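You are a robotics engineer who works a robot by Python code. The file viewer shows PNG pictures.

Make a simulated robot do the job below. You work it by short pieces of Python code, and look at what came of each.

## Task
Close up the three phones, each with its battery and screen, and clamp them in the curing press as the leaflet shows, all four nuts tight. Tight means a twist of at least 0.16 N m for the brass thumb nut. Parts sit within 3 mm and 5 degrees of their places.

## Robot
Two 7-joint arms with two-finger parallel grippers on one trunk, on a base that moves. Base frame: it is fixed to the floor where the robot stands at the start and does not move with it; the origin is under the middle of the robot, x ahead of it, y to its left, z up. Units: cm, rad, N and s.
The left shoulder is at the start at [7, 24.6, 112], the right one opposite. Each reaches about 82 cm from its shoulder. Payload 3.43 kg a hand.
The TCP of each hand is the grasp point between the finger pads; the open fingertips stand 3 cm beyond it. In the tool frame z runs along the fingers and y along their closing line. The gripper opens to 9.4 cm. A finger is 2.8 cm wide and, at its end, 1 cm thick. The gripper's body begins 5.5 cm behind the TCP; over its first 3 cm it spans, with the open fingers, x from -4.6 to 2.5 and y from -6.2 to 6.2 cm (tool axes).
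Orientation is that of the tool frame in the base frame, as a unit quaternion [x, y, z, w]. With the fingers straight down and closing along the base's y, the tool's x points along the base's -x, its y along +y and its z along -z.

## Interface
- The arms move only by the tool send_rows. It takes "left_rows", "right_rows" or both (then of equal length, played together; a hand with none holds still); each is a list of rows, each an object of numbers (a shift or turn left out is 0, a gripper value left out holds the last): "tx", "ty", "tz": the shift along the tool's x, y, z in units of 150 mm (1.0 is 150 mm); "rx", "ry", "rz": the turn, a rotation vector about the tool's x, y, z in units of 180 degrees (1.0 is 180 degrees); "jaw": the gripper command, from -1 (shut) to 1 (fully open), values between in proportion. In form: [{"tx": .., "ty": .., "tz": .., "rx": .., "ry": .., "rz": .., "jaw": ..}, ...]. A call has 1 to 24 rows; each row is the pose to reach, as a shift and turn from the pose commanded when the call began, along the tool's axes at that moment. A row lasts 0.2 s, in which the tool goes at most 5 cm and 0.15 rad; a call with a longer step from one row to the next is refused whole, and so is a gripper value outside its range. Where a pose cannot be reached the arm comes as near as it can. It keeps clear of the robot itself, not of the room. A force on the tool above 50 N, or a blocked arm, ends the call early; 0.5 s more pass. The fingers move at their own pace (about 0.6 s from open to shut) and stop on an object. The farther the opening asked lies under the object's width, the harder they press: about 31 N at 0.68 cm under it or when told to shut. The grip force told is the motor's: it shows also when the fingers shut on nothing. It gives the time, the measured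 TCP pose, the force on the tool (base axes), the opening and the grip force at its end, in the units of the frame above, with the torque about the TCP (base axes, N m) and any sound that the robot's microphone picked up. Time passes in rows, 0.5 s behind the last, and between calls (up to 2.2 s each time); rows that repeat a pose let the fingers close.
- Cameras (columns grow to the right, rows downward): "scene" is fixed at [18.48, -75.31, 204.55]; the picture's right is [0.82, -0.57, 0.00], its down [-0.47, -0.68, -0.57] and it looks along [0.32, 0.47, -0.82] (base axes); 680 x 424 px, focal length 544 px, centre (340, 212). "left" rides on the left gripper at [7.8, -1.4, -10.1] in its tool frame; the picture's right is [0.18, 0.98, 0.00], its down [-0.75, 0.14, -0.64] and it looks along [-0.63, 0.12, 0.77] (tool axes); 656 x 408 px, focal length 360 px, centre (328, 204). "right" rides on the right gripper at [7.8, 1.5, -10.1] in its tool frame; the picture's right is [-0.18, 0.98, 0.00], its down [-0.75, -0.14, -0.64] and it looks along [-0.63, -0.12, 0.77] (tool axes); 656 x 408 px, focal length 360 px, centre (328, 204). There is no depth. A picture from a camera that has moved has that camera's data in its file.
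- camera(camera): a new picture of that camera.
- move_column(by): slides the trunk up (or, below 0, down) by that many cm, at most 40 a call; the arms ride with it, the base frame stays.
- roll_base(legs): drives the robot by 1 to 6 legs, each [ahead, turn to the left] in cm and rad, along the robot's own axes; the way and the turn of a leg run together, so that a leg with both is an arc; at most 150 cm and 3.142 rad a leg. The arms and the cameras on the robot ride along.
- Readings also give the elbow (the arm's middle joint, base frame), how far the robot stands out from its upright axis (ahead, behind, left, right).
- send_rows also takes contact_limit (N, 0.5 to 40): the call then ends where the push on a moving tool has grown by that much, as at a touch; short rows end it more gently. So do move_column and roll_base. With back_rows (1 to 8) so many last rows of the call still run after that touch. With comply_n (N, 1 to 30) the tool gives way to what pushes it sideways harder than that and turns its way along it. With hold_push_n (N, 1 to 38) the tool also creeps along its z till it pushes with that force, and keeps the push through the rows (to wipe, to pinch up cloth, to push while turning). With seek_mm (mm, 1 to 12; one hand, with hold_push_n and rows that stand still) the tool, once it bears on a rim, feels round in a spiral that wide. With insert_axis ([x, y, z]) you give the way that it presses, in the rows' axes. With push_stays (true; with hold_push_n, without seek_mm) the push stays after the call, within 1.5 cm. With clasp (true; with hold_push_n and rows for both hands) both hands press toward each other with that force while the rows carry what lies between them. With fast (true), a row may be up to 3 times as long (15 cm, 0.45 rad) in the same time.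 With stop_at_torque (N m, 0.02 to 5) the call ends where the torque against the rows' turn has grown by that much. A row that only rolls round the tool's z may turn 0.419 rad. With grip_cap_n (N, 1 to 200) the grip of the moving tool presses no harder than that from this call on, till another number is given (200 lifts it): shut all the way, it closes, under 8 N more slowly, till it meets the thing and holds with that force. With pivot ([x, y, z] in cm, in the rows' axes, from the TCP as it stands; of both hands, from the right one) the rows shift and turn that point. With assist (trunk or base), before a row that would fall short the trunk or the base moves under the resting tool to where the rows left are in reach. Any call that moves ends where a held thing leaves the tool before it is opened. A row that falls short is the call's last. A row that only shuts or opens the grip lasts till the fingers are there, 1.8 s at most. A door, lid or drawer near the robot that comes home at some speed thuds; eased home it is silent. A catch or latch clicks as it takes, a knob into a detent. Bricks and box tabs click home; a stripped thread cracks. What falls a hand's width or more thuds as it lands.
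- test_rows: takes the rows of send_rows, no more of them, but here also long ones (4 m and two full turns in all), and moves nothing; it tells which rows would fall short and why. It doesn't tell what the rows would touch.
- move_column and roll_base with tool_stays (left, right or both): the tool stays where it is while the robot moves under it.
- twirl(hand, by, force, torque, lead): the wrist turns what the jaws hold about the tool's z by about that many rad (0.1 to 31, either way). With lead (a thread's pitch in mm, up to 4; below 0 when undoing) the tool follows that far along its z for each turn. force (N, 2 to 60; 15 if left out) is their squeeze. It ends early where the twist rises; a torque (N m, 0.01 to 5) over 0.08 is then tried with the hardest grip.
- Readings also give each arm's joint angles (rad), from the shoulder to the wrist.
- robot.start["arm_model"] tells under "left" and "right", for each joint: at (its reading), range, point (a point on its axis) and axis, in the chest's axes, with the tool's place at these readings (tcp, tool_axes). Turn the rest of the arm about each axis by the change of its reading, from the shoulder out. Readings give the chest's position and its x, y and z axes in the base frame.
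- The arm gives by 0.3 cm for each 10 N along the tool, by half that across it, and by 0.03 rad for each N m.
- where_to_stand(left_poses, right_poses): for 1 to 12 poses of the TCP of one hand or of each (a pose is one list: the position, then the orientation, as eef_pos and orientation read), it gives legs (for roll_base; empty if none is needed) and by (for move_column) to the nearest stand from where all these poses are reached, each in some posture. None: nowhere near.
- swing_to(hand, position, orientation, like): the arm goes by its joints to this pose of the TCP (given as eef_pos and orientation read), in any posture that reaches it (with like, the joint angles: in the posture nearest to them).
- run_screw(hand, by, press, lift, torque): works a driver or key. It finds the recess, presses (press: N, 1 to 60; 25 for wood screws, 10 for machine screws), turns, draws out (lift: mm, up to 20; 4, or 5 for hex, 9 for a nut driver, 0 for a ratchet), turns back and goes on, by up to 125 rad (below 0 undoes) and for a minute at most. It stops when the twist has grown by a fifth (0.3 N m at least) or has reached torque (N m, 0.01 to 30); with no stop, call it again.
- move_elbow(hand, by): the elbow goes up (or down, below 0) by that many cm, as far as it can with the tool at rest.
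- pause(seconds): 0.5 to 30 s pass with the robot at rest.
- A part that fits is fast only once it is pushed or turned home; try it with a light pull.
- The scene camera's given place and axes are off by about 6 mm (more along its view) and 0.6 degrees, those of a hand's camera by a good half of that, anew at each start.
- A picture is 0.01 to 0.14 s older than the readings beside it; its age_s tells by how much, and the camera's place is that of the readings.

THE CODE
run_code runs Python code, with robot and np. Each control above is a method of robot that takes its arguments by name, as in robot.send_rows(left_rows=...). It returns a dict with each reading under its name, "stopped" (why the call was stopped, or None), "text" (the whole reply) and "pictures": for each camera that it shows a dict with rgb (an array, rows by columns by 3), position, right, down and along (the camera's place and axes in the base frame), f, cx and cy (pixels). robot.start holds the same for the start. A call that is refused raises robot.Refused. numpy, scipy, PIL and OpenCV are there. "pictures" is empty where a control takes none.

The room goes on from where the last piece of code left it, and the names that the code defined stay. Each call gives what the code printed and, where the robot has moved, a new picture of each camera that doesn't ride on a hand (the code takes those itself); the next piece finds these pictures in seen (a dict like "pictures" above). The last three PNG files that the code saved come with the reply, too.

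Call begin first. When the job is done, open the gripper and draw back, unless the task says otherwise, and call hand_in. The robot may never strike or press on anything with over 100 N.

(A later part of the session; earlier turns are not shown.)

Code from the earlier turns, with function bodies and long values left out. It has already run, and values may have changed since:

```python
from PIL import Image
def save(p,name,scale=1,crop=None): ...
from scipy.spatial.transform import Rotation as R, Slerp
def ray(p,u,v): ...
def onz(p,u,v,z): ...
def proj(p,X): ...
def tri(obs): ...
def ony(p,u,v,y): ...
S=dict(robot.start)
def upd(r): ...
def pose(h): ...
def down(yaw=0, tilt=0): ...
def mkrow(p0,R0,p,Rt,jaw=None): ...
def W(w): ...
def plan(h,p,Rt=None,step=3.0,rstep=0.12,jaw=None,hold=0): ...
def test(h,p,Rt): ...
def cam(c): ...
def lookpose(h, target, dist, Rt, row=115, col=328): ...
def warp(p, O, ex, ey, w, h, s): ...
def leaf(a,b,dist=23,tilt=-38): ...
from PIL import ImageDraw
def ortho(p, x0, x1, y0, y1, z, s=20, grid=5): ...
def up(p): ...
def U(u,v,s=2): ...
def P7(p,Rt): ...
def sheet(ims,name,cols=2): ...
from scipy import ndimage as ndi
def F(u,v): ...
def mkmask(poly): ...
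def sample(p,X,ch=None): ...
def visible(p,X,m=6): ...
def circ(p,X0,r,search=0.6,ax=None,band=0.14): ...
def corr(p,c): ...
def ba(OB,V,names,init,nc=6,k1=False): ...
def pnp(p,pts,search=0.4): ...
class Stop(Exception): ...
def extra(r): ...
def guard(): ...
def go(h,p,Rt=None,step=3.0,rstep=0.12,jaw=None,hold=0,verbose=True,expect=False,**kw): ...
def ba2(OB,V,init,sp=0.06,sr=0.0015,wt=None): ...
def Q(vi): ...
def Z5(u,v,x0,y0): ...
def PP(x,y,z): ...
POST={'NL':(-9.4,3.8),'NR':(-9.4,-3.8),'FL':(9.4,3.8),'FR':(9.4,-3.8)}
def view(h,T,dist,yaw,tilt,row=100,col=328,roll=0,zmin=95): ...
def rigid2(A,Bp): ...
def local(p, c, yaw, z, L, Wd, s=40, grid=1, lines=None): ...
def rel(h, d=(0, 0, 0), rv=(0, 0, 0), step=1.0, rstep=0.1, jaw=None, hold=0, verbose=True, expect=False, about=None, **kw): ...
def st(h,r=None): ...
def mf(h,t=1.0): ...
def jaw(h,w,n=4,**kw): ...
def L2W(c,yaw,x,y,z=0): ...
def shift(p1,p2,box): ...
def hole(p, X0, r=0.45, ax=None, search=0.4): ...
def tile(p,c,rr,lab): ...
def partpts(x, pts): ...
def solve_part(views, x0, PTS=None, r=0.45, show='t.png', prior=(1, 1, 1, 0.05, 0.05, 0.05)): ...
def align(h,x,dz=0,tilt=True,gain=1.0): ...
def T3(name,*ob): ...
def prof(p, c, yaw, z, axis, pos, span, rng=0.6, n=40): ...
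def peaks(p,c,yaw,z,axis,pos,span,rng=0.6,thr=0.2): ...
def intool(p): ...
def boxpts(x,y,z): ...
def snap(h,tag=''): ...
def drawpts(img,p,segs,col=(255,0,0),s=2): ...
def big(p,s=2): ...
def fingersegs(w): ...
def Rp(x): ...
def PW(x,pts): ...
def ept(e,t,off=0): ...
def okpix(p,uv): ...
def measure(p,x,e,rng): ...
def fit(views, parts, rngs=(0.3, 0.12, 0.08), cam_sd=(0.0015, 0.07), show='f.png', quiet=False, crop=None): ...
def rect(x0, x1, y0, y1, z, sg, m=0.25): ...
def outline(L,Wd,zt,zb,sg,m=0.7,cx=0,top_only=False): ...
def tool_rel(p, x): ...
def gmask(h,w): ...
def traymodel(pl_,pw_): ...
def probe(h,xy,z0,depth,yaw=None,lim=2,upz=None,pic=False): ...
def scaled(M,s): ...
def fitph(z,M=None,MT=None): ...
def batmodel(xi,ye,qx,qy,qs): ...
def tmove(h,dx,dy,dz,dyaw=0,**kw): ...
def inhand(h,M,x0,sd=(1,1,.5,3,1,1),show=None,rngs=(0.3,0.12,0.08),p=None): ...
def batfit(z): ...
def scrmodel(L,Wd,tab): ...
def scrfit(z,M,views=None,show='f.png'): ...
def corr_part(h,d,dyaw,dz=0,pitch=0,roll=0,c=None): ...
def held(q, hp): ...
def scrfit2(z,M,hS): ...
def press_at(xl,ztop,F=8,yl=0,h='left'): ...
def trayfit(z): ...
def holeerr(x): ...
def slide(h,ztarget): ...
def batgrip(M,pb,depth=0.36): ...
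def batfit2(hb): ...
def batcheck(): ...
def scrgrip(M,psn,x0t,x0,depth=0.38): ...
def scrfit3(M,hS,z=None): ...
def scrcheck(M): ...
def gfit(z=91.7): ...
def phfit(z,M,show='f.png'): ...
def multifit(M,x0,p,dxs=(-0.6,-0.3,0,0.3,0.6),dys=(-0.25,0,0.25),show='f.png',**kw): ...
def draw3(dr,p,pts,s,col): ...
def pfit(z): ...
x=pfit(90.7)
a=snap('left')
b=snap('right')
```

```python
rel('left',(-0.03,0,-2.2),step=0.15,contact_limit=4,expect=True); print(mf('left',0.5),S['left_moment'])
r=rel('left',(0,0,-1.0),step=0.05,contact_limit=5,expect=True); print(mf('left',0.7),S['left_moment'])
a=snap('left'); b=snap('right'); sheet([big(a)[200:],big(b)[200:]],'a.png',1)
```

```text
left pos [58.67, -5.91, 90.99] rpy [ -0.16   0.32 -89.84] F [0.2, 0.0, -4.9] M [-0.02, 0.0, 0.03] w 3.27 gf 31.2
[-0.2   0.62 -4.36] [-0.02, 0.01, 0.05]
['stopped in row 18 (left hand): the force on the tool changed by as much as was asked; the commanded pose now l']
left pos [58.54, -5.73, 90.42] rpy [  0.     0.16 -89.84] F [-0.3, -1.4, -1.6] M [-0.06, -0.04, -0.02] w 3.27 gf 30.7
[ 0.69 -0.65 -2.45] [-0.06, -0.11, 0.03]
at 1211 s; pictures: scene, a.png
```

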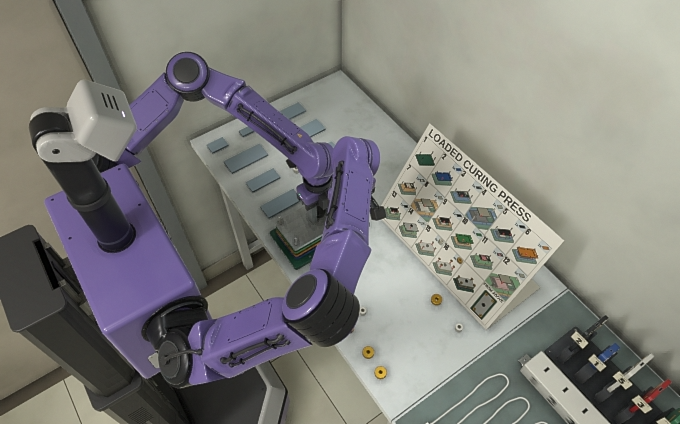

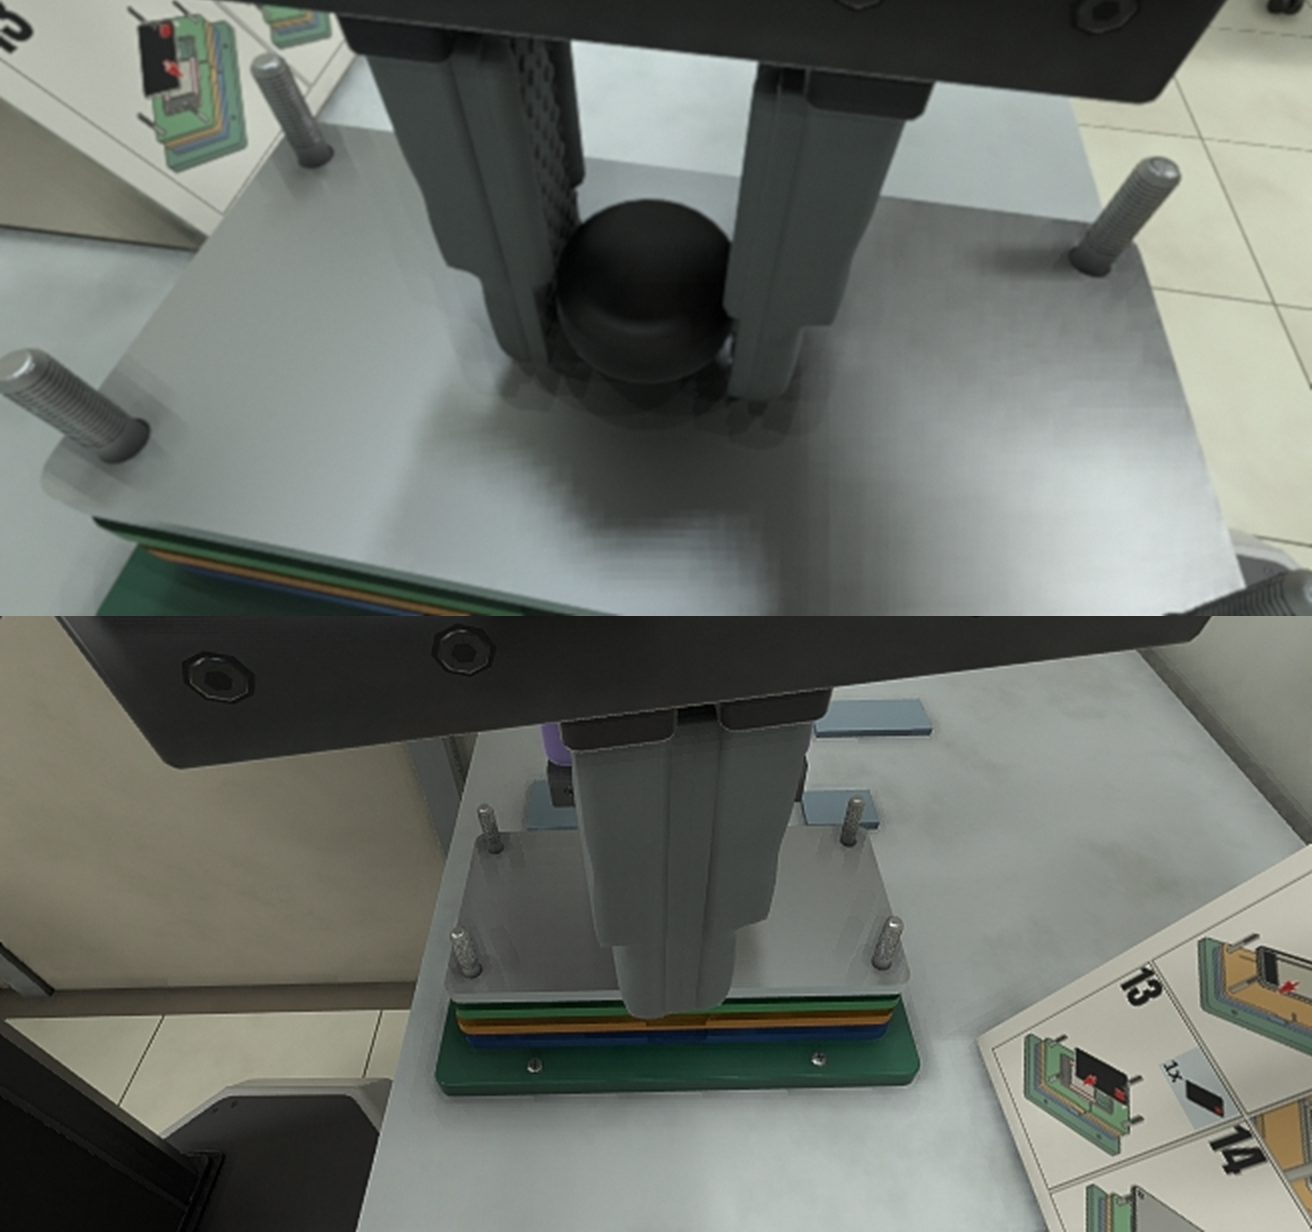

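```python
jaw('left',5.0,n=6)
rel('left',(0,0,4),step=1.0,contact_limit=4); 
go('left',[58.5,-3,101],down(-90),step=2,jaw=1,verbose=False)
go('left',[60,12,101],down(0),step=2.5)
go('right',[54,-30,102],down(20,-5),step=2.5,jaw=1,verbose=False)
s1=view('right',[52,-36,81.3],27,0,0,row=115,zmin=90); st('right')
s2=view('right',[51,-44,81.3],27,0,0,row=115,zmin=90); st('right')
s3=view('right',[70.3,-44,81.3],25,0,0,row=115,zmin=90); st('right')
sheet([big(s1)[230:],big(s2)[230:]],'a.png',1); save(big(s3)[230:],'b.png')
```

```text
left pos [58.62, -5.85, 90.36] rpy [ -0.16  -0.16 -89.76] F [-0.1, -0.3, -0.7] M [0.02, -0.02, -0.03] w 4.99 gf 0.0
left pos [58.65, -5.89, 94.5] rpy [ -0.16  -0.16 -89.76] F [-0.1, 0.4, 0.1] M [0.04, -0.05, -0.02] w 4.99 gf 0.0
left pos [60.13, 12.08, 101.07] rpy [ 0.11 -0.11 -0.34] F [-0.8, 0.5, -0.5] M [-0.03, 0.0, -0.01] w 9.33 gf 0.0
right pos [47.93, -35.2, 95.47] rpy [ 0.34 -0.12  0.23] F [0.2, 0.3, -0.4] M [-0.02, 0.01, 0.01] w 9.35 gf 0.0
right pos [47.24, -43.45, 95.41] rpy [0. 0. 0.] F [-0.8, -0.1, 1.0] M [-0.05, -0.01, -0.01] w 9.35 gf 0.0
right pos [67.45, -43.12, 93.59] rpy [0.   0.   0.11] F [0.1, 0.8, 0.5] M [0.01, 0.0, 0.0] w 9.35 gf 0.0
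at 1230 s; pictures: scene, a.png, b.png
```

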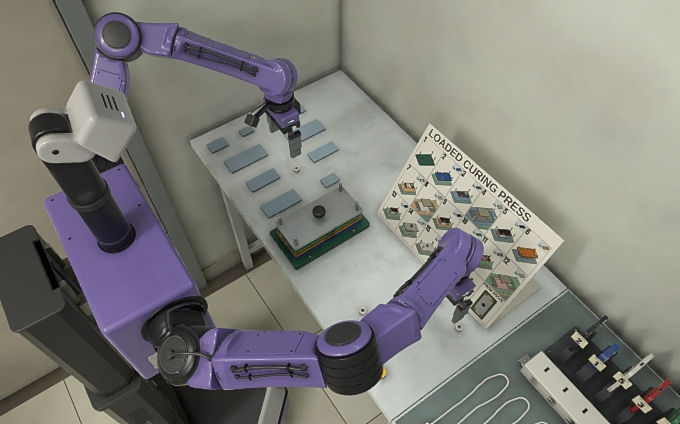

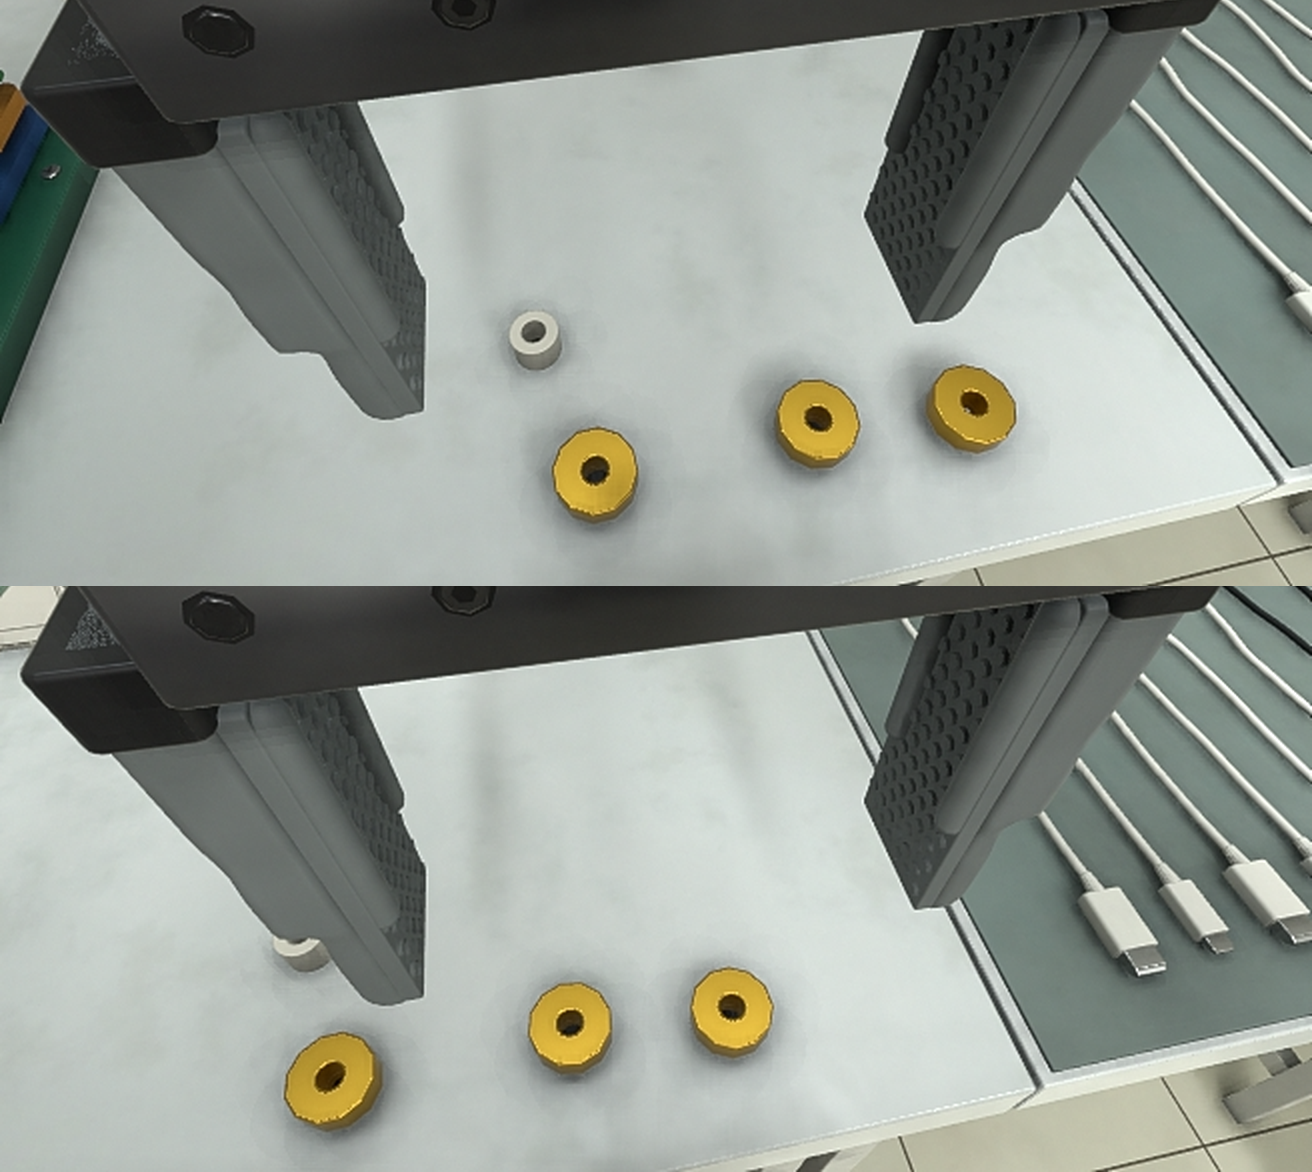

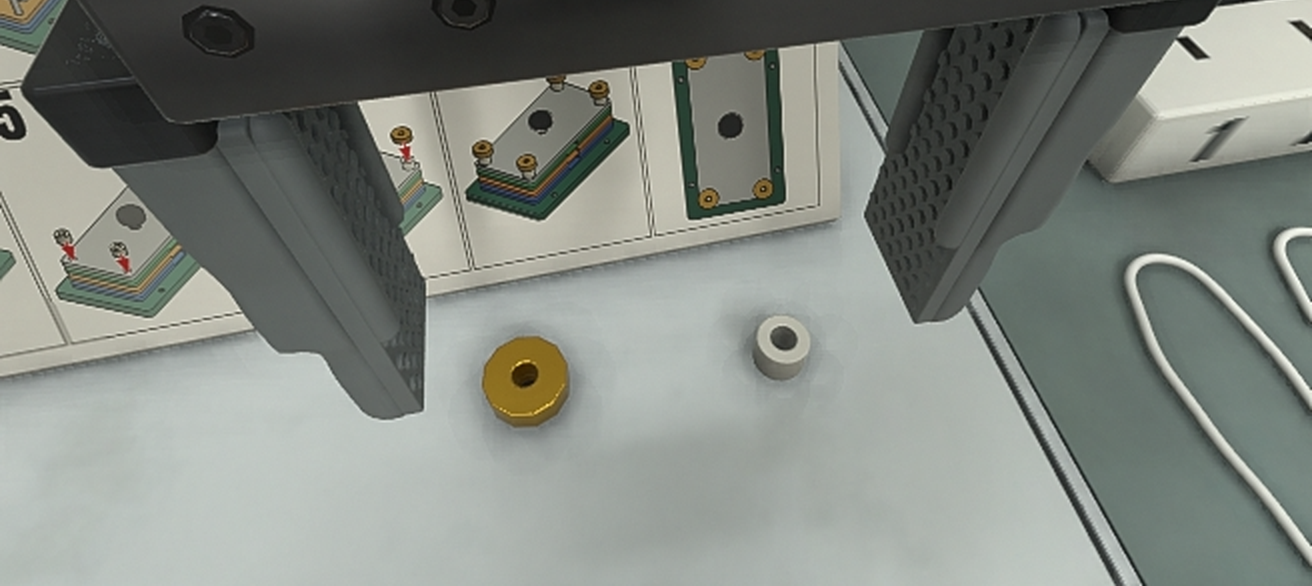

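```python
def Hh(p,u,v,z,r=0.45,v0=230):
    X=onz(p,*U(u,v+v0),z); c,rr,e=hole(p,X,r,search=0.3); return c,rr,e
SP2=Hh(s3,784,338,81.55); print('sp2',SP2); print('sp1',Hh(s1,534,331,81.55))
for nm,obs in (('n1',[(s1,595,470),(s2,330,1076-586)]),('n2',[(s1,818,418),(s2,570,1022-586)]),('n3',[(s1,974,404),(s2,732,1007-586)]),('n4',[(s3,524,374)])):
    L_=[]
    for p,u,v in obs:
        c,rr,e=Hh(p,u,v,81.3); print(nm,c,round(rr,3),round(e,3)); L_.append((p,*proj(p,c)))
    if len(L_)>1: print(' tri',tri(L_))
SP2=SP2[0]
def tcp_of(p): return tool_rel(p,[0,0,0])[2]
def holerel(h,z,X0=None,r=0.45,search=0.35,p=None,show=None):
    # hole on plane z; returns world point, offset from the TCP in the level hand frame
    p=p or snap(h); t=tcp_of(p); X0=np.array([t[0],t[1],z]) if X0 is None else np.array([X0[0],X0[1],z])
    c,rr,e=hole(p,X0,r,search=search); yaw=tool_rel(p,[0,0,0])[1][2]
    d=R.from_euler('z',-yaw,degrees=True).apply(c-t); print('hole',np.round(c,3),'r',round(rr,3),'e',round(e,3),'rel',np.round(d,3))
    if show: sheet([tile(p,c,rr,'h')],show,1)
    holerel.p=p
    return c,d
go('right',[SP2[0],SP2[1],90],down(0),jaw=W(3.2),step=2,verbose=False)
go('right',[SP2[0],SP2[1],85.5],down(0),step=1,hold=3)
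c,d=holerel('right',81.55); save(big(holerel.p)[230:],'a.png')
```

```text
sp2 (array([ 70.408, -47.998,  81.55 ]), np.float64(0.4498723846725918), 0.009475969634934044)
sp1 (array([ 54.046, -31.508,  81.55 ]), np.float64(0.44854993931847914), 0.010847735025577213)
n1 [ 48.774 -33.076  81.3  ] 0.47 0.023
n1 [ 48.929 -33.155  81.3  ] 0.476 0.03
 tri (array([ 48.924, -33.079,  81.092]), [[0.0, 1.3], [0.1, -1.3]])
n2 [ 49.062 -40.792  81.3  ] 0.464 0.025
n2 [ 49.185 -40.894  81.3  ] 0.466 0.029
 tri (array([ 49.211, -40.877,  81.055]), [[0.1, 1.0], [-0.0, -1.0]])
n3 [ 48.595 -46.265  81.3  ] 0.467 0.041
n3 [ 48.698 -46.36   81.3  ] 0.472 0.031
 tri (array([ 48.717, -46.389,  81.09 ]), [[0.2, 0.8], [-0.1, -0.8]])
n4 [ 70.871 -39.371  81.3  ] 0.435 0.039
right pos [70.53, -48.08, 85.61] rpy [-0.34 -0.12 -0.23] F [0.0, -0.4, 0.5] M [0.0, 0.01, 0.01] w 3.16 gf 0.0
hole [ 70.581 -48.007  81.55 ] r 0.456 e 0.005 rel [ 0.022  0.15  -4.104]
at 1233 s; pictures: scene, a.png
```

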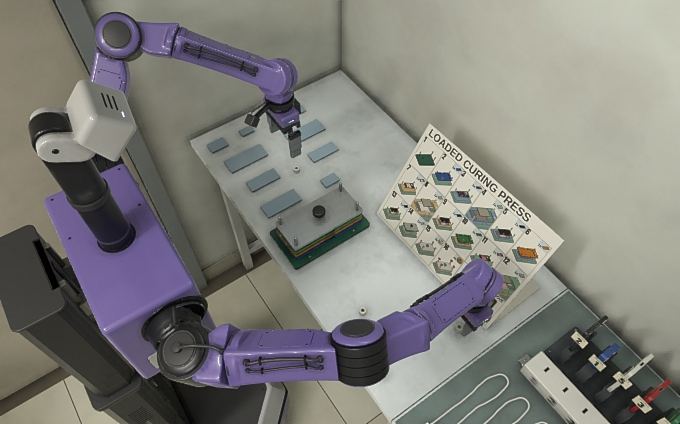

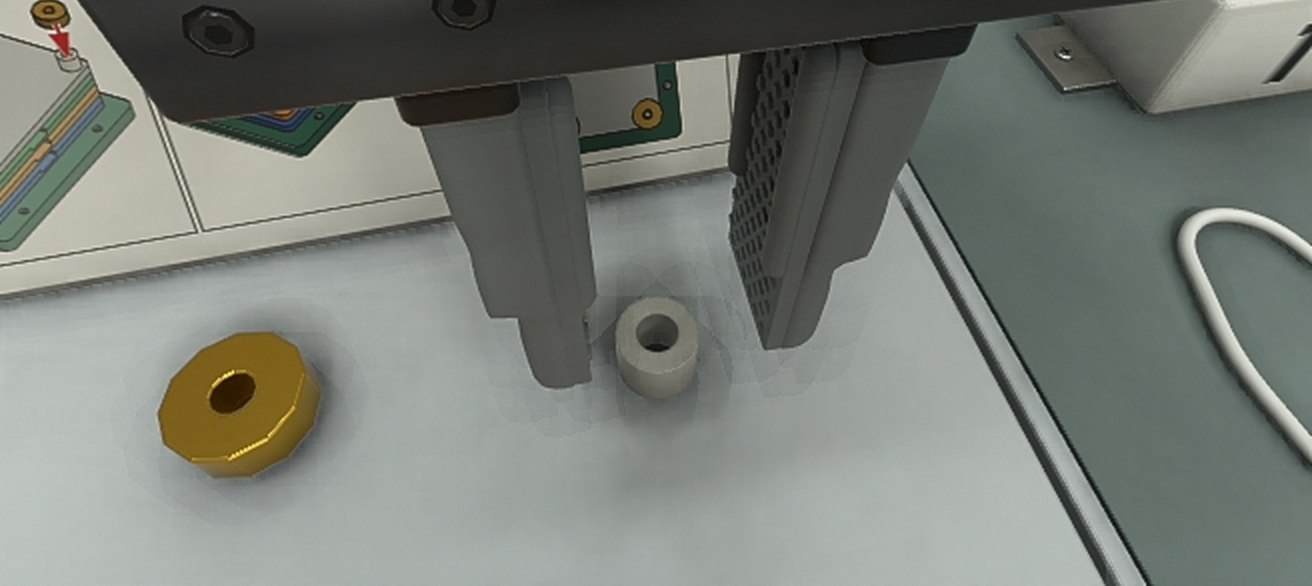

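```python
YC={'left':0.05,'right':0.0}
def inh(h,zr,r=0.45,p=None,d0=(0,0),search=0.35,show=None):
    # hole of a part whose top is zr below the TCP, in the hand's level frame
    p=p or snap(h); q=dict(intool(p)); Rd=down(0); q['position']=Rd.apply(q['position'])
    for k in('right','down','along'): q[k]=Rd.apply(q[k])
    c,rr,e=hole(q,[d0[0],d0[1],zr],r,search=search); print('in hand',np.round(c,3),'r',round(rr,3),'e',round(e,3)); inh.p=p; inh.q=q
    if show: sheet([tile(q,c,rr,'h')],show,1)
    return c
def touchdown(h,z0=83.6,lim=2):
    dz=pose(h)[0][2]-z0
    if dz>0.1: rel(h,(0,0,-dz),step=0.3,contact_limit=3,verbose=False)
    r=rel(h,(0,0,-0.9),step=0.045,contact_limit=lim,expect=True,verbose=False); f=mf(h,0.5); print('touch' if r['stopped'] else 'NO TOUCH',S[h+'_eef_pos'],f)
tmove('right',d[0],d[1]-YC['right'],0,hold=2,verbose=False)
touchdown('right')
hs1=inh('right',-1.56)
jaw('right',0,n=8,grip_cap_n=10)
hs1=inh('right',-1.56)
rel('right',(0,0,0.8),step=0.2,hold=1); hs2=inh('right',-1.56); save(big(inh.p,3)[400:1100,500:1500],'a.png')
```

```text
['stopped in row 16 (right hand): the force on the tool changed by as much as was asked; the commanded pose now ']
touch [70.6, -48.03, 83.03] [ 0.39 -0.51  0.38]
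in hand [ 0.044 -0.008 -1.56 ] r 0.453 e 0.005
right pos [70.61, -48.03, 83.03] rpy [-0.23 -0.12 -0.46] F [-0.5, 0.3, -0.8] M [0.05, -0.02, 0.01] w 1.7 gf 8.6
in hand [ 0.056 -0.001 -1.56 ] r 0.466 e 0.077
right pos [70.52, -47.8, 83.82] rpy [-0.23 -0.12 -0.46] F [-0.1, -0.6, -0.2] M [-0.04, -0.03, 0.01] w 1.7 gf 8.3
in hand [ 0.05  -0.003 -1.56 ] r 0.46 e 0.068
at 1244 s; pictures: scene, a.png
```

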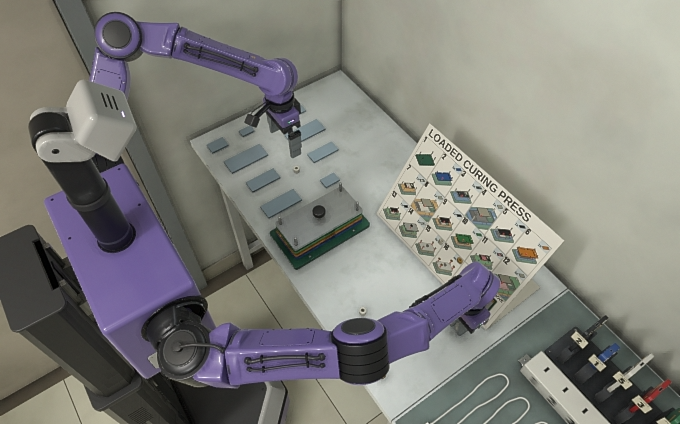

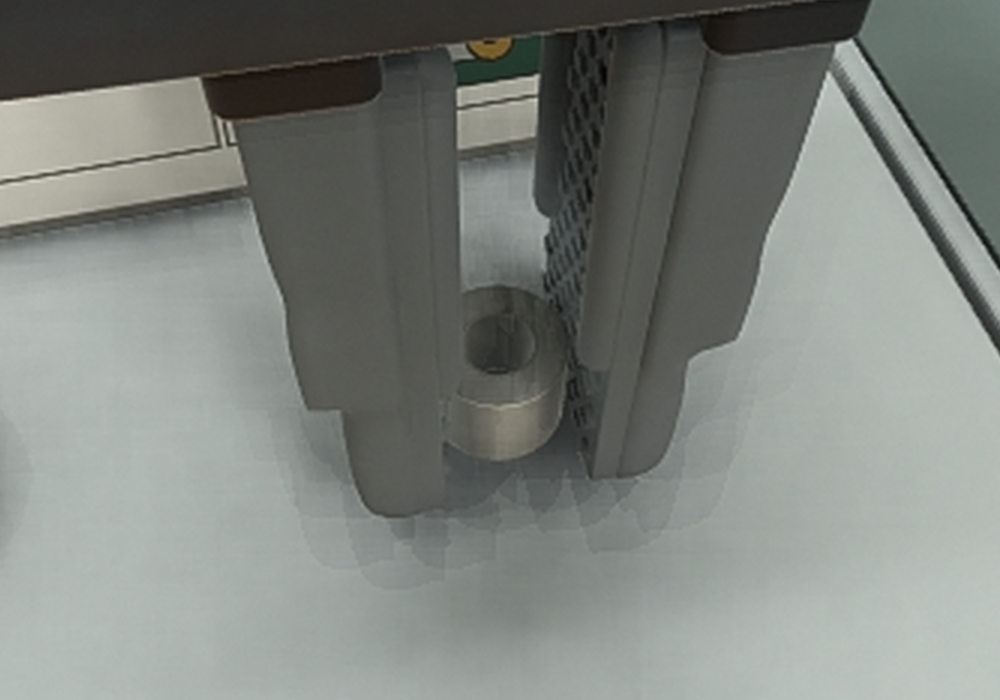

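```python
PT={k:PP(v[0],v[1],90.0) for k,v in POST.items()}; print(PT)
go('right',[69,-47.5,90],down(0),step=2,verbose=False)
go('right',[68,-40,96],down(0),step=2,verbose=False)
go('right',[PT['FR'][0]-0.05,PT['FR'][1],96],down(0),step=2.5,hold=3)
a1=snap('right')
go('right',[PT['FR'][0]-0.05,PT['FR'][1],93.6],down(0),step=0.5,hold=3,contact_limit=2)
a2=snap('right')
def ring(c,r,z): th=np.linspace(0,2*np.pi,50); return np.c_[c[0]+r*np.cos(th),c[1]+r*np.sin(th),z+0*th]
def drawpost(p,k,s=5,box=None):
    I=Image.fromarray(big(p,s)); dr=ImageDraw.Draw(I)
    for z,r_,col in((86.92,0.45,'red'),(90,0.28,'yellow'),(89.88,0.4,'cyan')): draw3(dr,p,ring(PT[k],r_,z),s,col)
    u,v=proj(p,[*PT[k][:2],89]); x,y=(655.5-u)*s,(407.5-v)*s
    return np.array(I.crop((int(x-300),int(y-350),int(x+300),int(y+350))))
sheet([drawpost(a1,'FR'),drawpost(a2,'FR')],'a.png',2); save(big(a2),'b.png')
```

```text
{'NL': array([49.143, -1.95 , 90.   ]), 'NR': array([49.185, -9.55 , 90.   ]), 'FL': array([67.943, -1.846, 90.   ]), 'FR': array([67.985, -9.446, 90.   ])}
right pos [68.07, -9.66, 95.99] rpy [0.   0.11 0.11] F [0.5, 0.0, -0.9] M [0.03, -0.01, -0.01] w 1.7 gf 8.8
right pos [67.92, -9.47, 93.66] rpy [-0.    0.11 -0.34] F [-0.9, 0.9, -0.2] M [0.01, 0.01, -0.03] w 1.7 gf 8.5
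at 1252 s; pictures: scene, a.png, b.png
```

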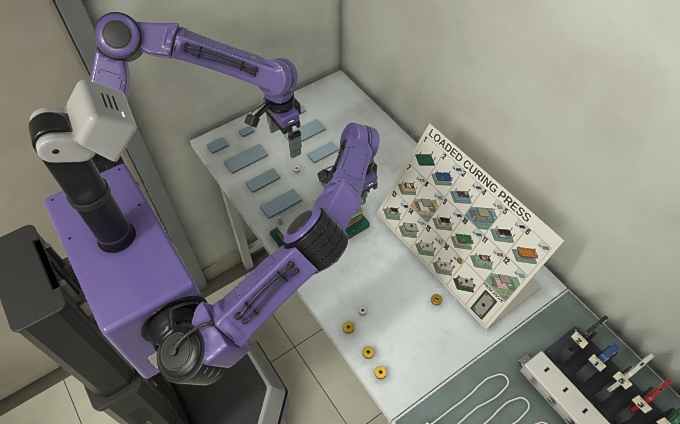

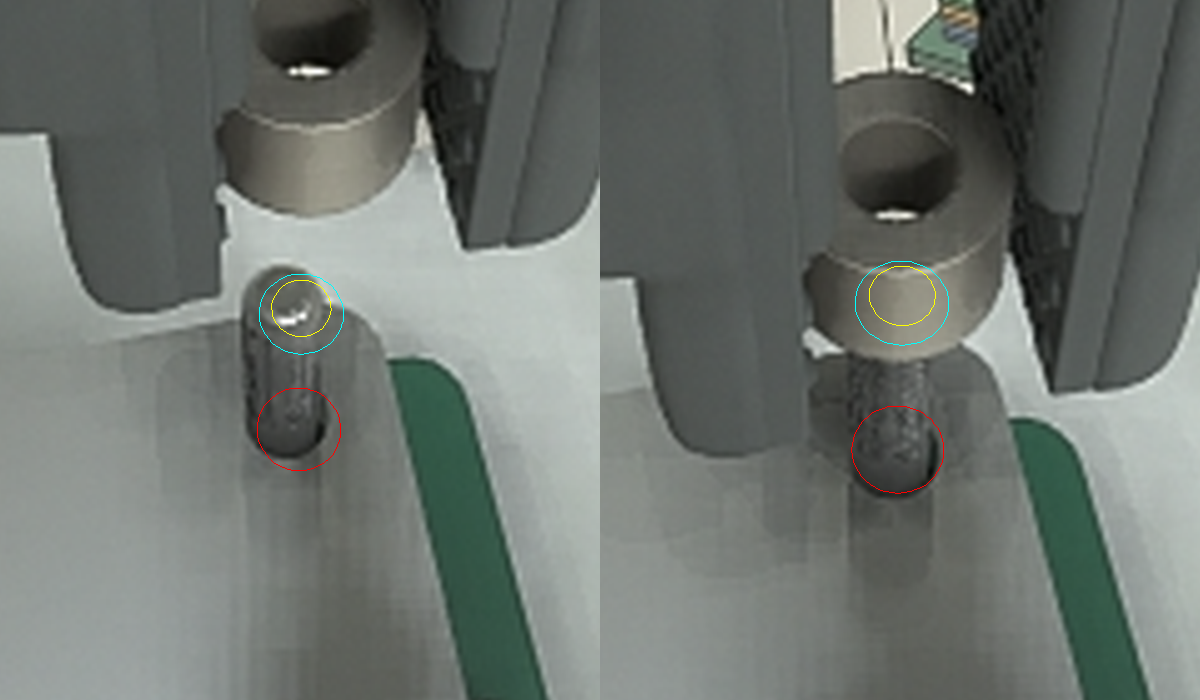

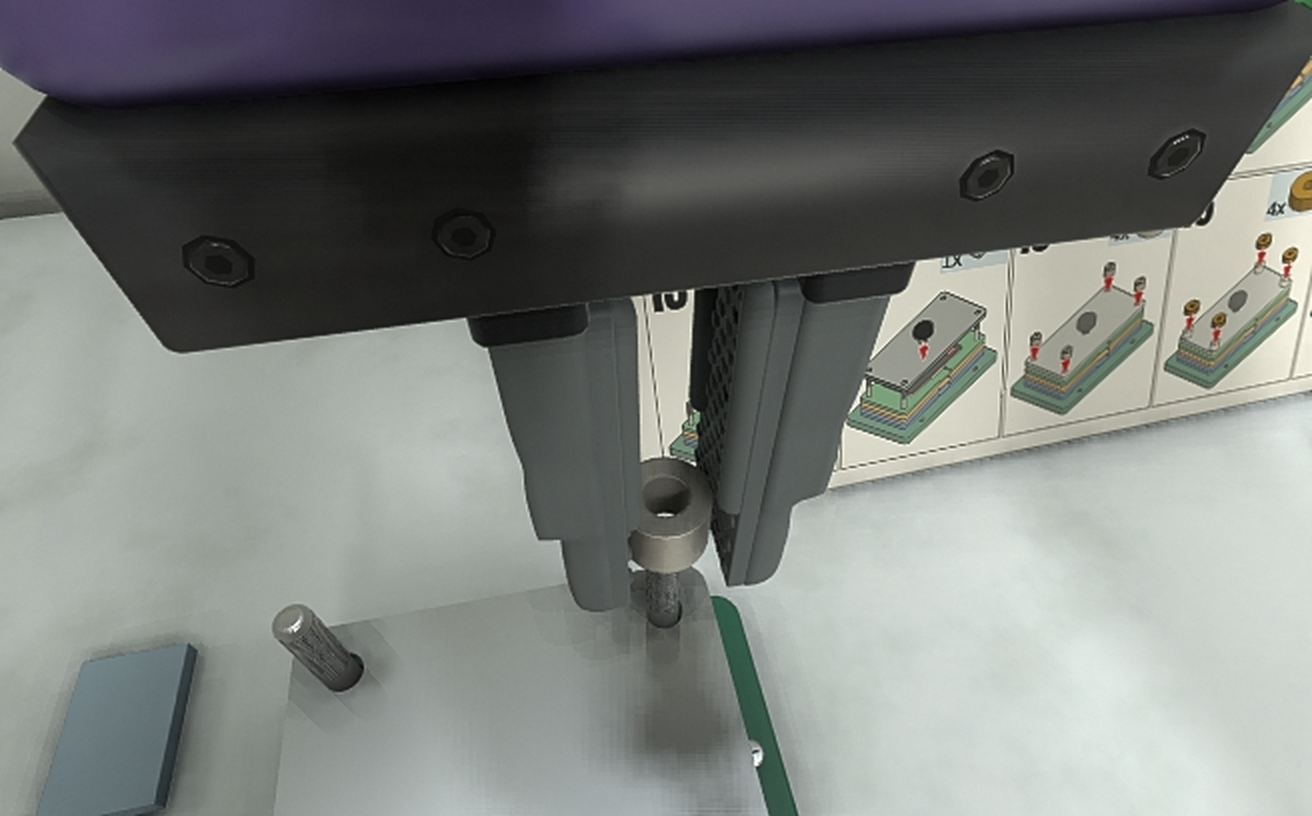

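```python
def handframe(p):
    _,e,t=tool_rel(p,[0,0,0]); return t,R.from_euler('xyz',e,degrees=True)
def occluded(p,X,part):
    # part: (centre xyz of top in hand frame, radius, height)
    t,Rl=handframe(p); o=Rl.inv().apply(p['position']-t); Y=Rl.inv().apply(X-t); w=p['w']/2+0.03
    s=np.linspace(0.3,0.995,140)[None,:,None]; Q=o+(Y-o)[:,None,:]*s
    ay=np.abs(Q[...,1]-YC[p['h']]); th=np.where(Q[...,2]<-1.4,1.15,np.where(Q[...,2]<2,1.9,2.6))
    oc=(np.abs(Q[...,0])<1.55)&(ay>w-0.1)&(ay<w+th)&(Q[...,2]>-3.1)&(Q[...,2]<5.5)
    oc|=(Q[...,0]>-2.7)&(Q[...,0]<4.7)&(np.abs(Q[...,1])<6.4)&(Q[...,2]>5.3)&(Q[...,2]<8.5)
    if part is not None:
        c,r_,hh=part; oc|=(np.hypot(Q[...,0]-c[0],Q[...,1]-c[1])<r_+0.1)&(Q[...,2]<c[2]+0.1)&(Q[...,2]>c[2]-hh-0.1)
    uv=proj(p,X); return oc.any(1)|(uv[:,0]<6)|(uv[:,0]>649)|(uv[:,1]<6)|(uv[:,1]>401)
STATE={k:0 for k in POST}  # 0 bare, 1 spacer, 2 spacer+nut
ZPL=86.92; HSP=1.4
def contour(p,k):
    c=PT[k]; v=c[:2]-p['position'][:2]; v=np.r_[v/np.linalg.norm(v),0]; n=np.array([-v[1],v[0],0]); P=[];N=[];G=[]
    def side(r_,z0,z1,g,sg):
        for z in np.arange(z0,z1,0.12):
            for s in(1,-1): P.append([c[0],c[1],z]+s*r_*n); N.append(s*n); G.append((g,sg))
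    def arc(r_,z,sgn,g,sg,amax=65):
        for a in np.radians(np.arange(-amax,amax+1,10)):
            d=sgn*np.cos(a)*v+np.sin(a)*n; P.append([c[0],c[1],z]+r_*d); N.append(d); G.append((g,sg))
    if STATE[k]==0:
        side(0.4,ZPL+0.5,89.8,0,1); arc(0.45,ZPL,-1,1,1); arc(0.37,89.9,1,2,1)
    elif STATE[k]==1:
        zt=ZPL+HSP; side(0.4,zt+0.5,89.8,0,1); arc(0.45,zt,-1,1,1); arc(0.37,89.9,1,2,1)
    return np.array(P).reshape(-1,3),np.array(N).reshape(-1,3),np.array(G).reshape(-1,2)
def postfit(h,k,part,p=None,show='a.png',zsd=0.08,use=None):
    p=p or snap(h); g=ndi.gaussian_filter(np.log(p['rgb'].astype(float).mean(2)+12),0.4)
    Ps=[];Ns=[];Ws=[]
    for kk in (use or POST):
        P,N,G=contour(p,kk)
        if not len(P): continue
        m=~occluded(p,P,part)
        if m.sum()<4: continue
        Ps.append(P[m]);Ns.append(N[m]);Ws.append(np.full(m.sum(),1.0 if kk==k else 0.5)*np.where(G[m,0]==1,0.6,1))
    P=np.vstack(Ps);N=np.vstack(Ns);Wt=np.concatenate(Ws)
    def score(D):
        f=lambda X:(lambda uv:ndi.map_coordinates(g,[uv[...,1],uv[...,0]],order=1,mode='nearest'))(proj(p,X))
        X=P[None]+D[:,None,:]; df=f(X+0.045*N)-f(X-0.045*N)
        return (np.sign(df)*np.sqrt(np.abs(df)+1e-3)*Wt).sum(1)/Wt.sum()*np.exp(-0.02*(D[:,2]/zsd)**2)
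    gr=lambda c,a,s,az,sz:np.array(np.meshgrid(c[0]+np.arange(-a,a+1e-6,s),c[1]+np.arange(-a,a+1e-6,s),c[2]+np.arange(-az,az+1e-6,sz))).reshape(3,-1).T
    D=gr([0,0,0],0.3,0.03,0.2,0.05); s=score(D); d=D[s.argmax()]
    D=gr(d,0.04,0.01,0.06,0.02); s=score(D); d=D[s.argmax()]
    t,Rl=handframe(p); top=PT[k]+d; relp=Rl.inv().apply(top-t)
    off=None
    if part is not None:
        cw=t+Rl.apply(np.array(part[0])-[0,0,part[2]]); off=cw-top
    print('shift',np.round(d,2),'score',round(s.max(),2),'n',len(P),'post in hand',np.round(relp,2),'part bottom - post top',None if off is None else np.round(off,3))
    if show:
        S_=5; I=Image.fromarray(big(p,S_)); dr=ImageDraw.Draw(I); uv=proj(p,P+d); xy=np.c_[(655.5-uv[:,0])*S_,(407.5-uv[:,1])*S_]
        for x,y in xy: dr.ellipse([x-1.2,y-1.2,x+1.2,y+1.2],fill='red')
        if part is not None:
            c=np.array(part[0]); draw3(dr,p,t+Rl.apply(ring(c,0.45,c[2])),S_,'yellow'); draw3(dr,p,t+Rl.apply(ring(c,part[1],c[2]-part[2])),S_,'cyan')
        I.crop((int(xy[:,0].min()-160),int(xy[:,1].min()-330),int(xy[:,0].max()+160),int(xy[:,1].max()+60))).save(show)
    return off,relp
SPP=((0.05,0.0,-1.56),0.88,1.4)
postfit('right','FR',SPP,p=a1,show='b.png'); off,_=postfit('right','FR',SPP,p=a2)
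```

```text
shift [0.1  0.15 0.08] score 0.58 n 136 post in hand [-0.06  0.25 -6.07] part bottom - post top [ 0.113 -0.244  3.113]
shift [-0.05  0.08 -0.04] score 0.5 n 104 post in hand [ 0.05  0.02 -3.69] part bottom - post top [-0.    -0.024  0.734]
at 1252 s; pictures: b.png, a.png
```

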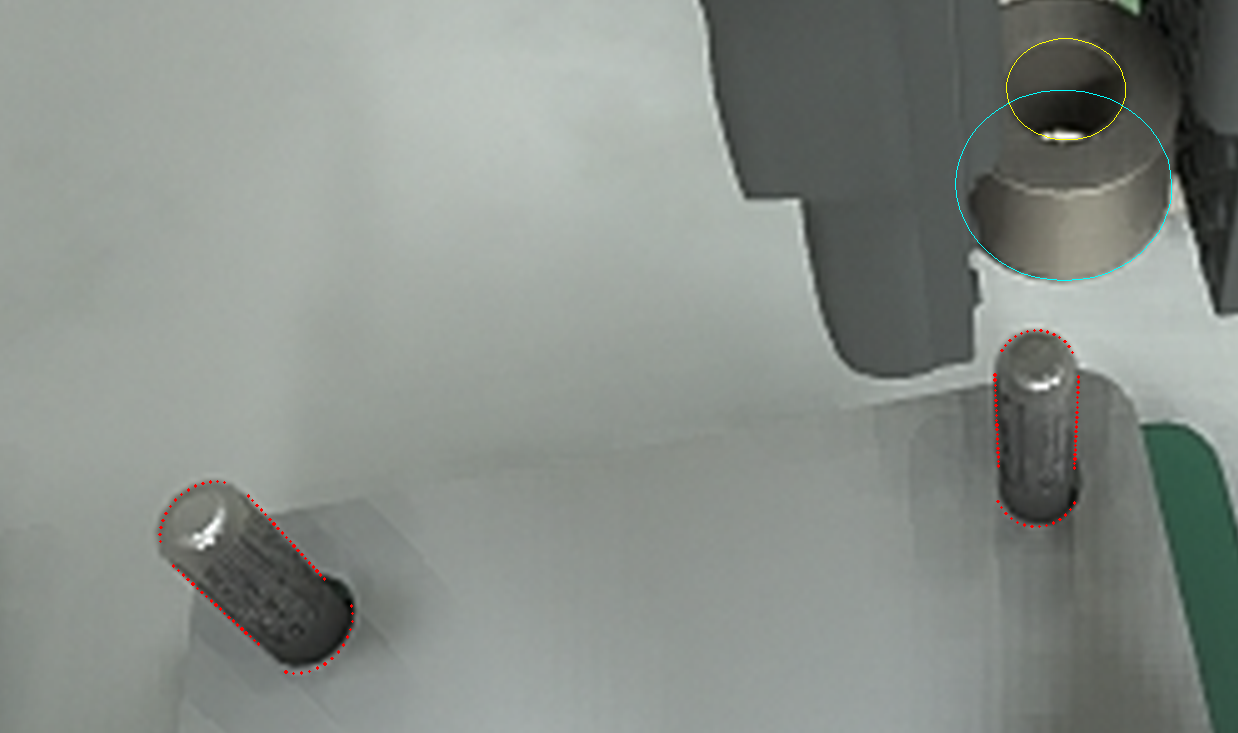

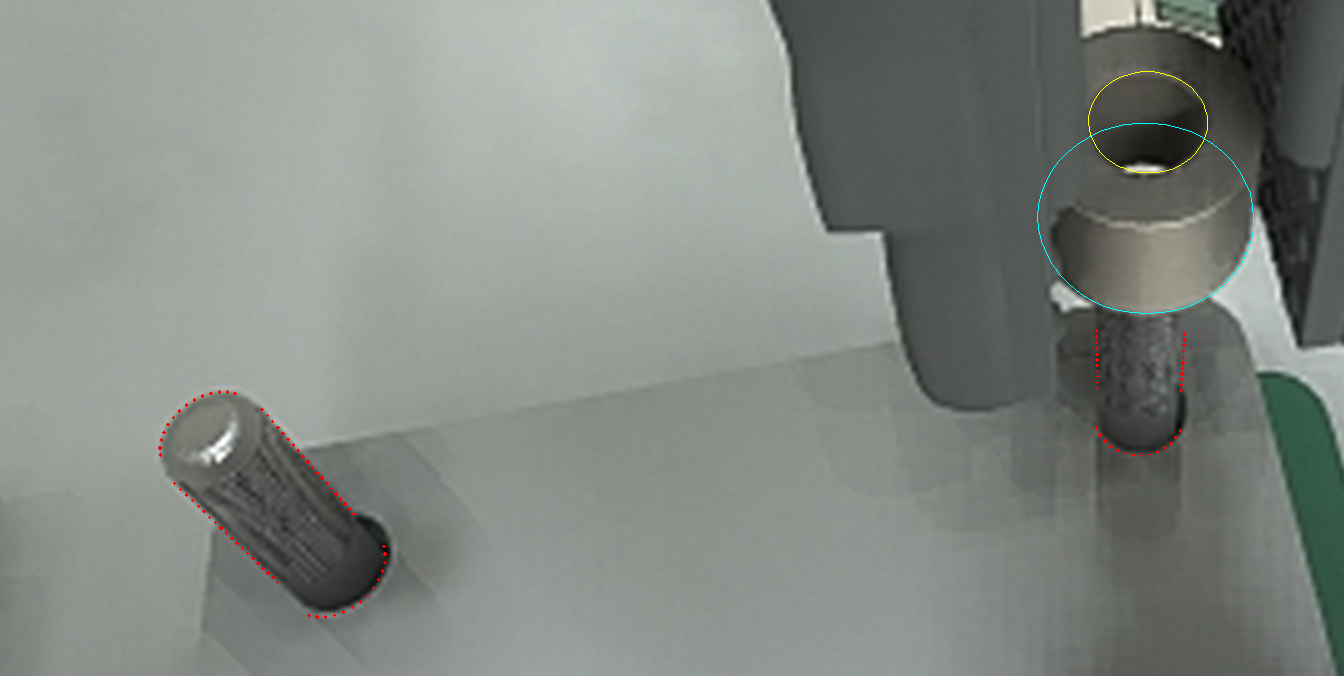

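```python
rel('right',(0,0.01,-0.45),step=0.1,contact_limit=2,hold=2)
off,_=postfit('right','FR',SPP)
assert np.hypot(*off[:2])<0.1
r=rel('right',(0,0,-1.3),step=0.06,contact_limit=2,expect=True); print(mf('right',0.5))
inh('right',-1.56); save(big(inh.p,3)[400:1100,500:1500],'b.png')
```

```text
right pos [67.89, -9.35, 93.11] rpy [ 0.    0.   -0.34] F [0.1, 1.1, -0.5] M [0.02, 0.02, 0.0] w 1.7 gf 8.6
shift [-0.04  0.13  0.06] score 0.47 n 97 post in hand [ 0.05  0.05 -3.17] part bottom - post top [-0.002 -0.051  0.207]
right pos [68.0, -9.37, 91.92] rpy [ 0.    0.   -0.34] F [-0.3, 0.2, 0.3] M [0.02, 0.0, -0.02] w 1.7 gf 8.2
[-0.04  0.48  0.32]
in hand [ 0.062  0.017 -1.56 ] r 0.463 e 0.032
at 1258 s; pictures: scene, a.png, b.png
```

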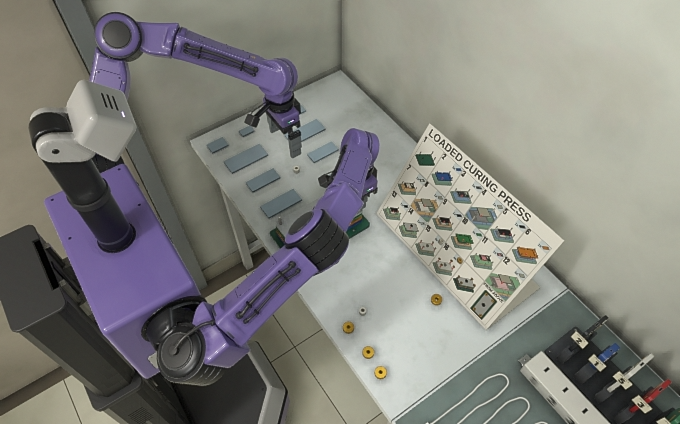

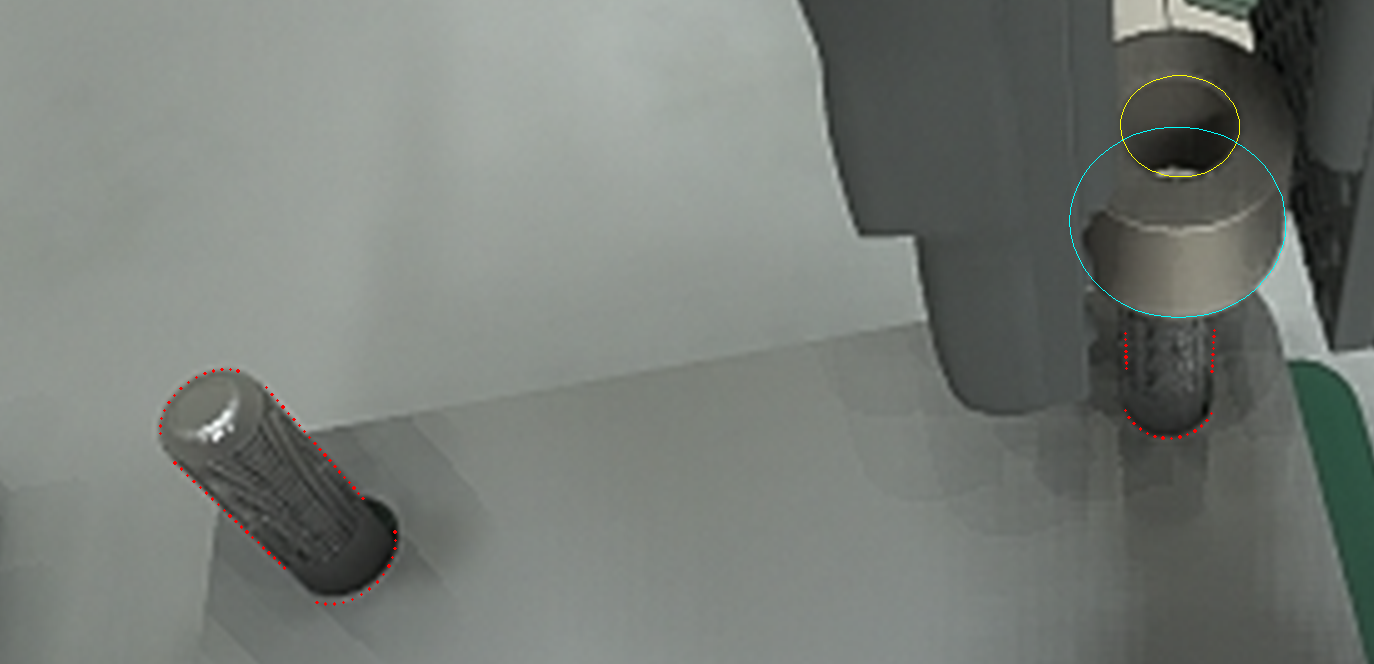

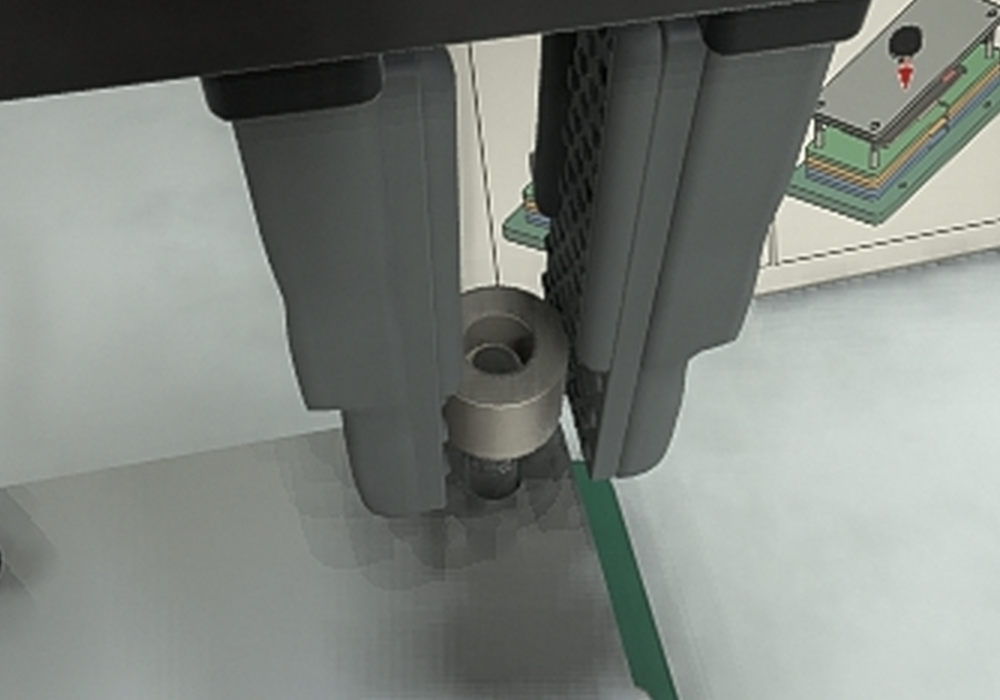

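```python
def sp_finish(h,k):
    dz=pose(h)[0][2]-(ZPL+2.97+0.35)
    r=rel(h,(0,0,-dz),step=0.12,contact_limit=3,expect=True,verbose=False)
    r=rel(h,(0,0,-0.7),step=0.04,contact_limit=2,expect=True); print(mf(h,0.5))
    assert abs(pose(h)[0][2]-(ZPL+2.97))<0.22
    jaw(h,3.0,n=5); rel(h,(0,0,1),step=0.25,contact_limit=3,verbose=False); rel(h,(0,0,4.5),step=1,hold=1); STATE[k]=1
    return snap(h)
a=sp_finish('right','FR'); save(big(a)[230:],'a.png')
SP1=np.array([54.05,-31.52,81.55])
go('right',[60,-24,96],down(0),step=2.5,verbose=False)
go('right',[SP1[0],SP1[1],92],down(0),step=2.5,jaw=W(3.2),verbose=False)
go('right',[SP1[0],SP1[1],85.5],down(0),step=1.2,hold=3)
c,d=holerel('right',81.55); save(big(holerel.p)[230:],'b.png')
```

```text
['stopped in row 16 (right hand): the force on the tool changed by as much as was asked; the commanded pose now ']
right pos [67.85, -9.39, 89.72] rpy [ 0.    0.   -0.34] F [0.1, 0.1, 1.1] M [0.02, -0.04, 0.02] w 1.7 gf 8.4
[-0.03 -0.09  0.92]
right pos [67.85, -9.37, 89.72] rpy [ 0.    0.   -0.34] F [0.2, -0.2, 1.3] M [0.03, 0.01, 0.0] w 3.01 gf 0.1
right pos [67.95, -9.28, 95.34] rpy [ 0.    0.   -0.46] F [0.2, -0.4, 0.6] M [0.03, -0.01, -0.05] w 3.01 gf 0.1
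right pos [54.08, -31.63, 85.65] rpy [ 0.   -0.23 -0.34] F [0.3, -0.9, -0.9] M [0.01, 0.01, -0.03] w 3.22 gf 0.2
hole [ 54.18  -31.581  81.55 ] r 0.453 e 0.006 rel [-0.006  0.188 -4.276]
at 1277 s; pictures: scene, a.png, b.png
```

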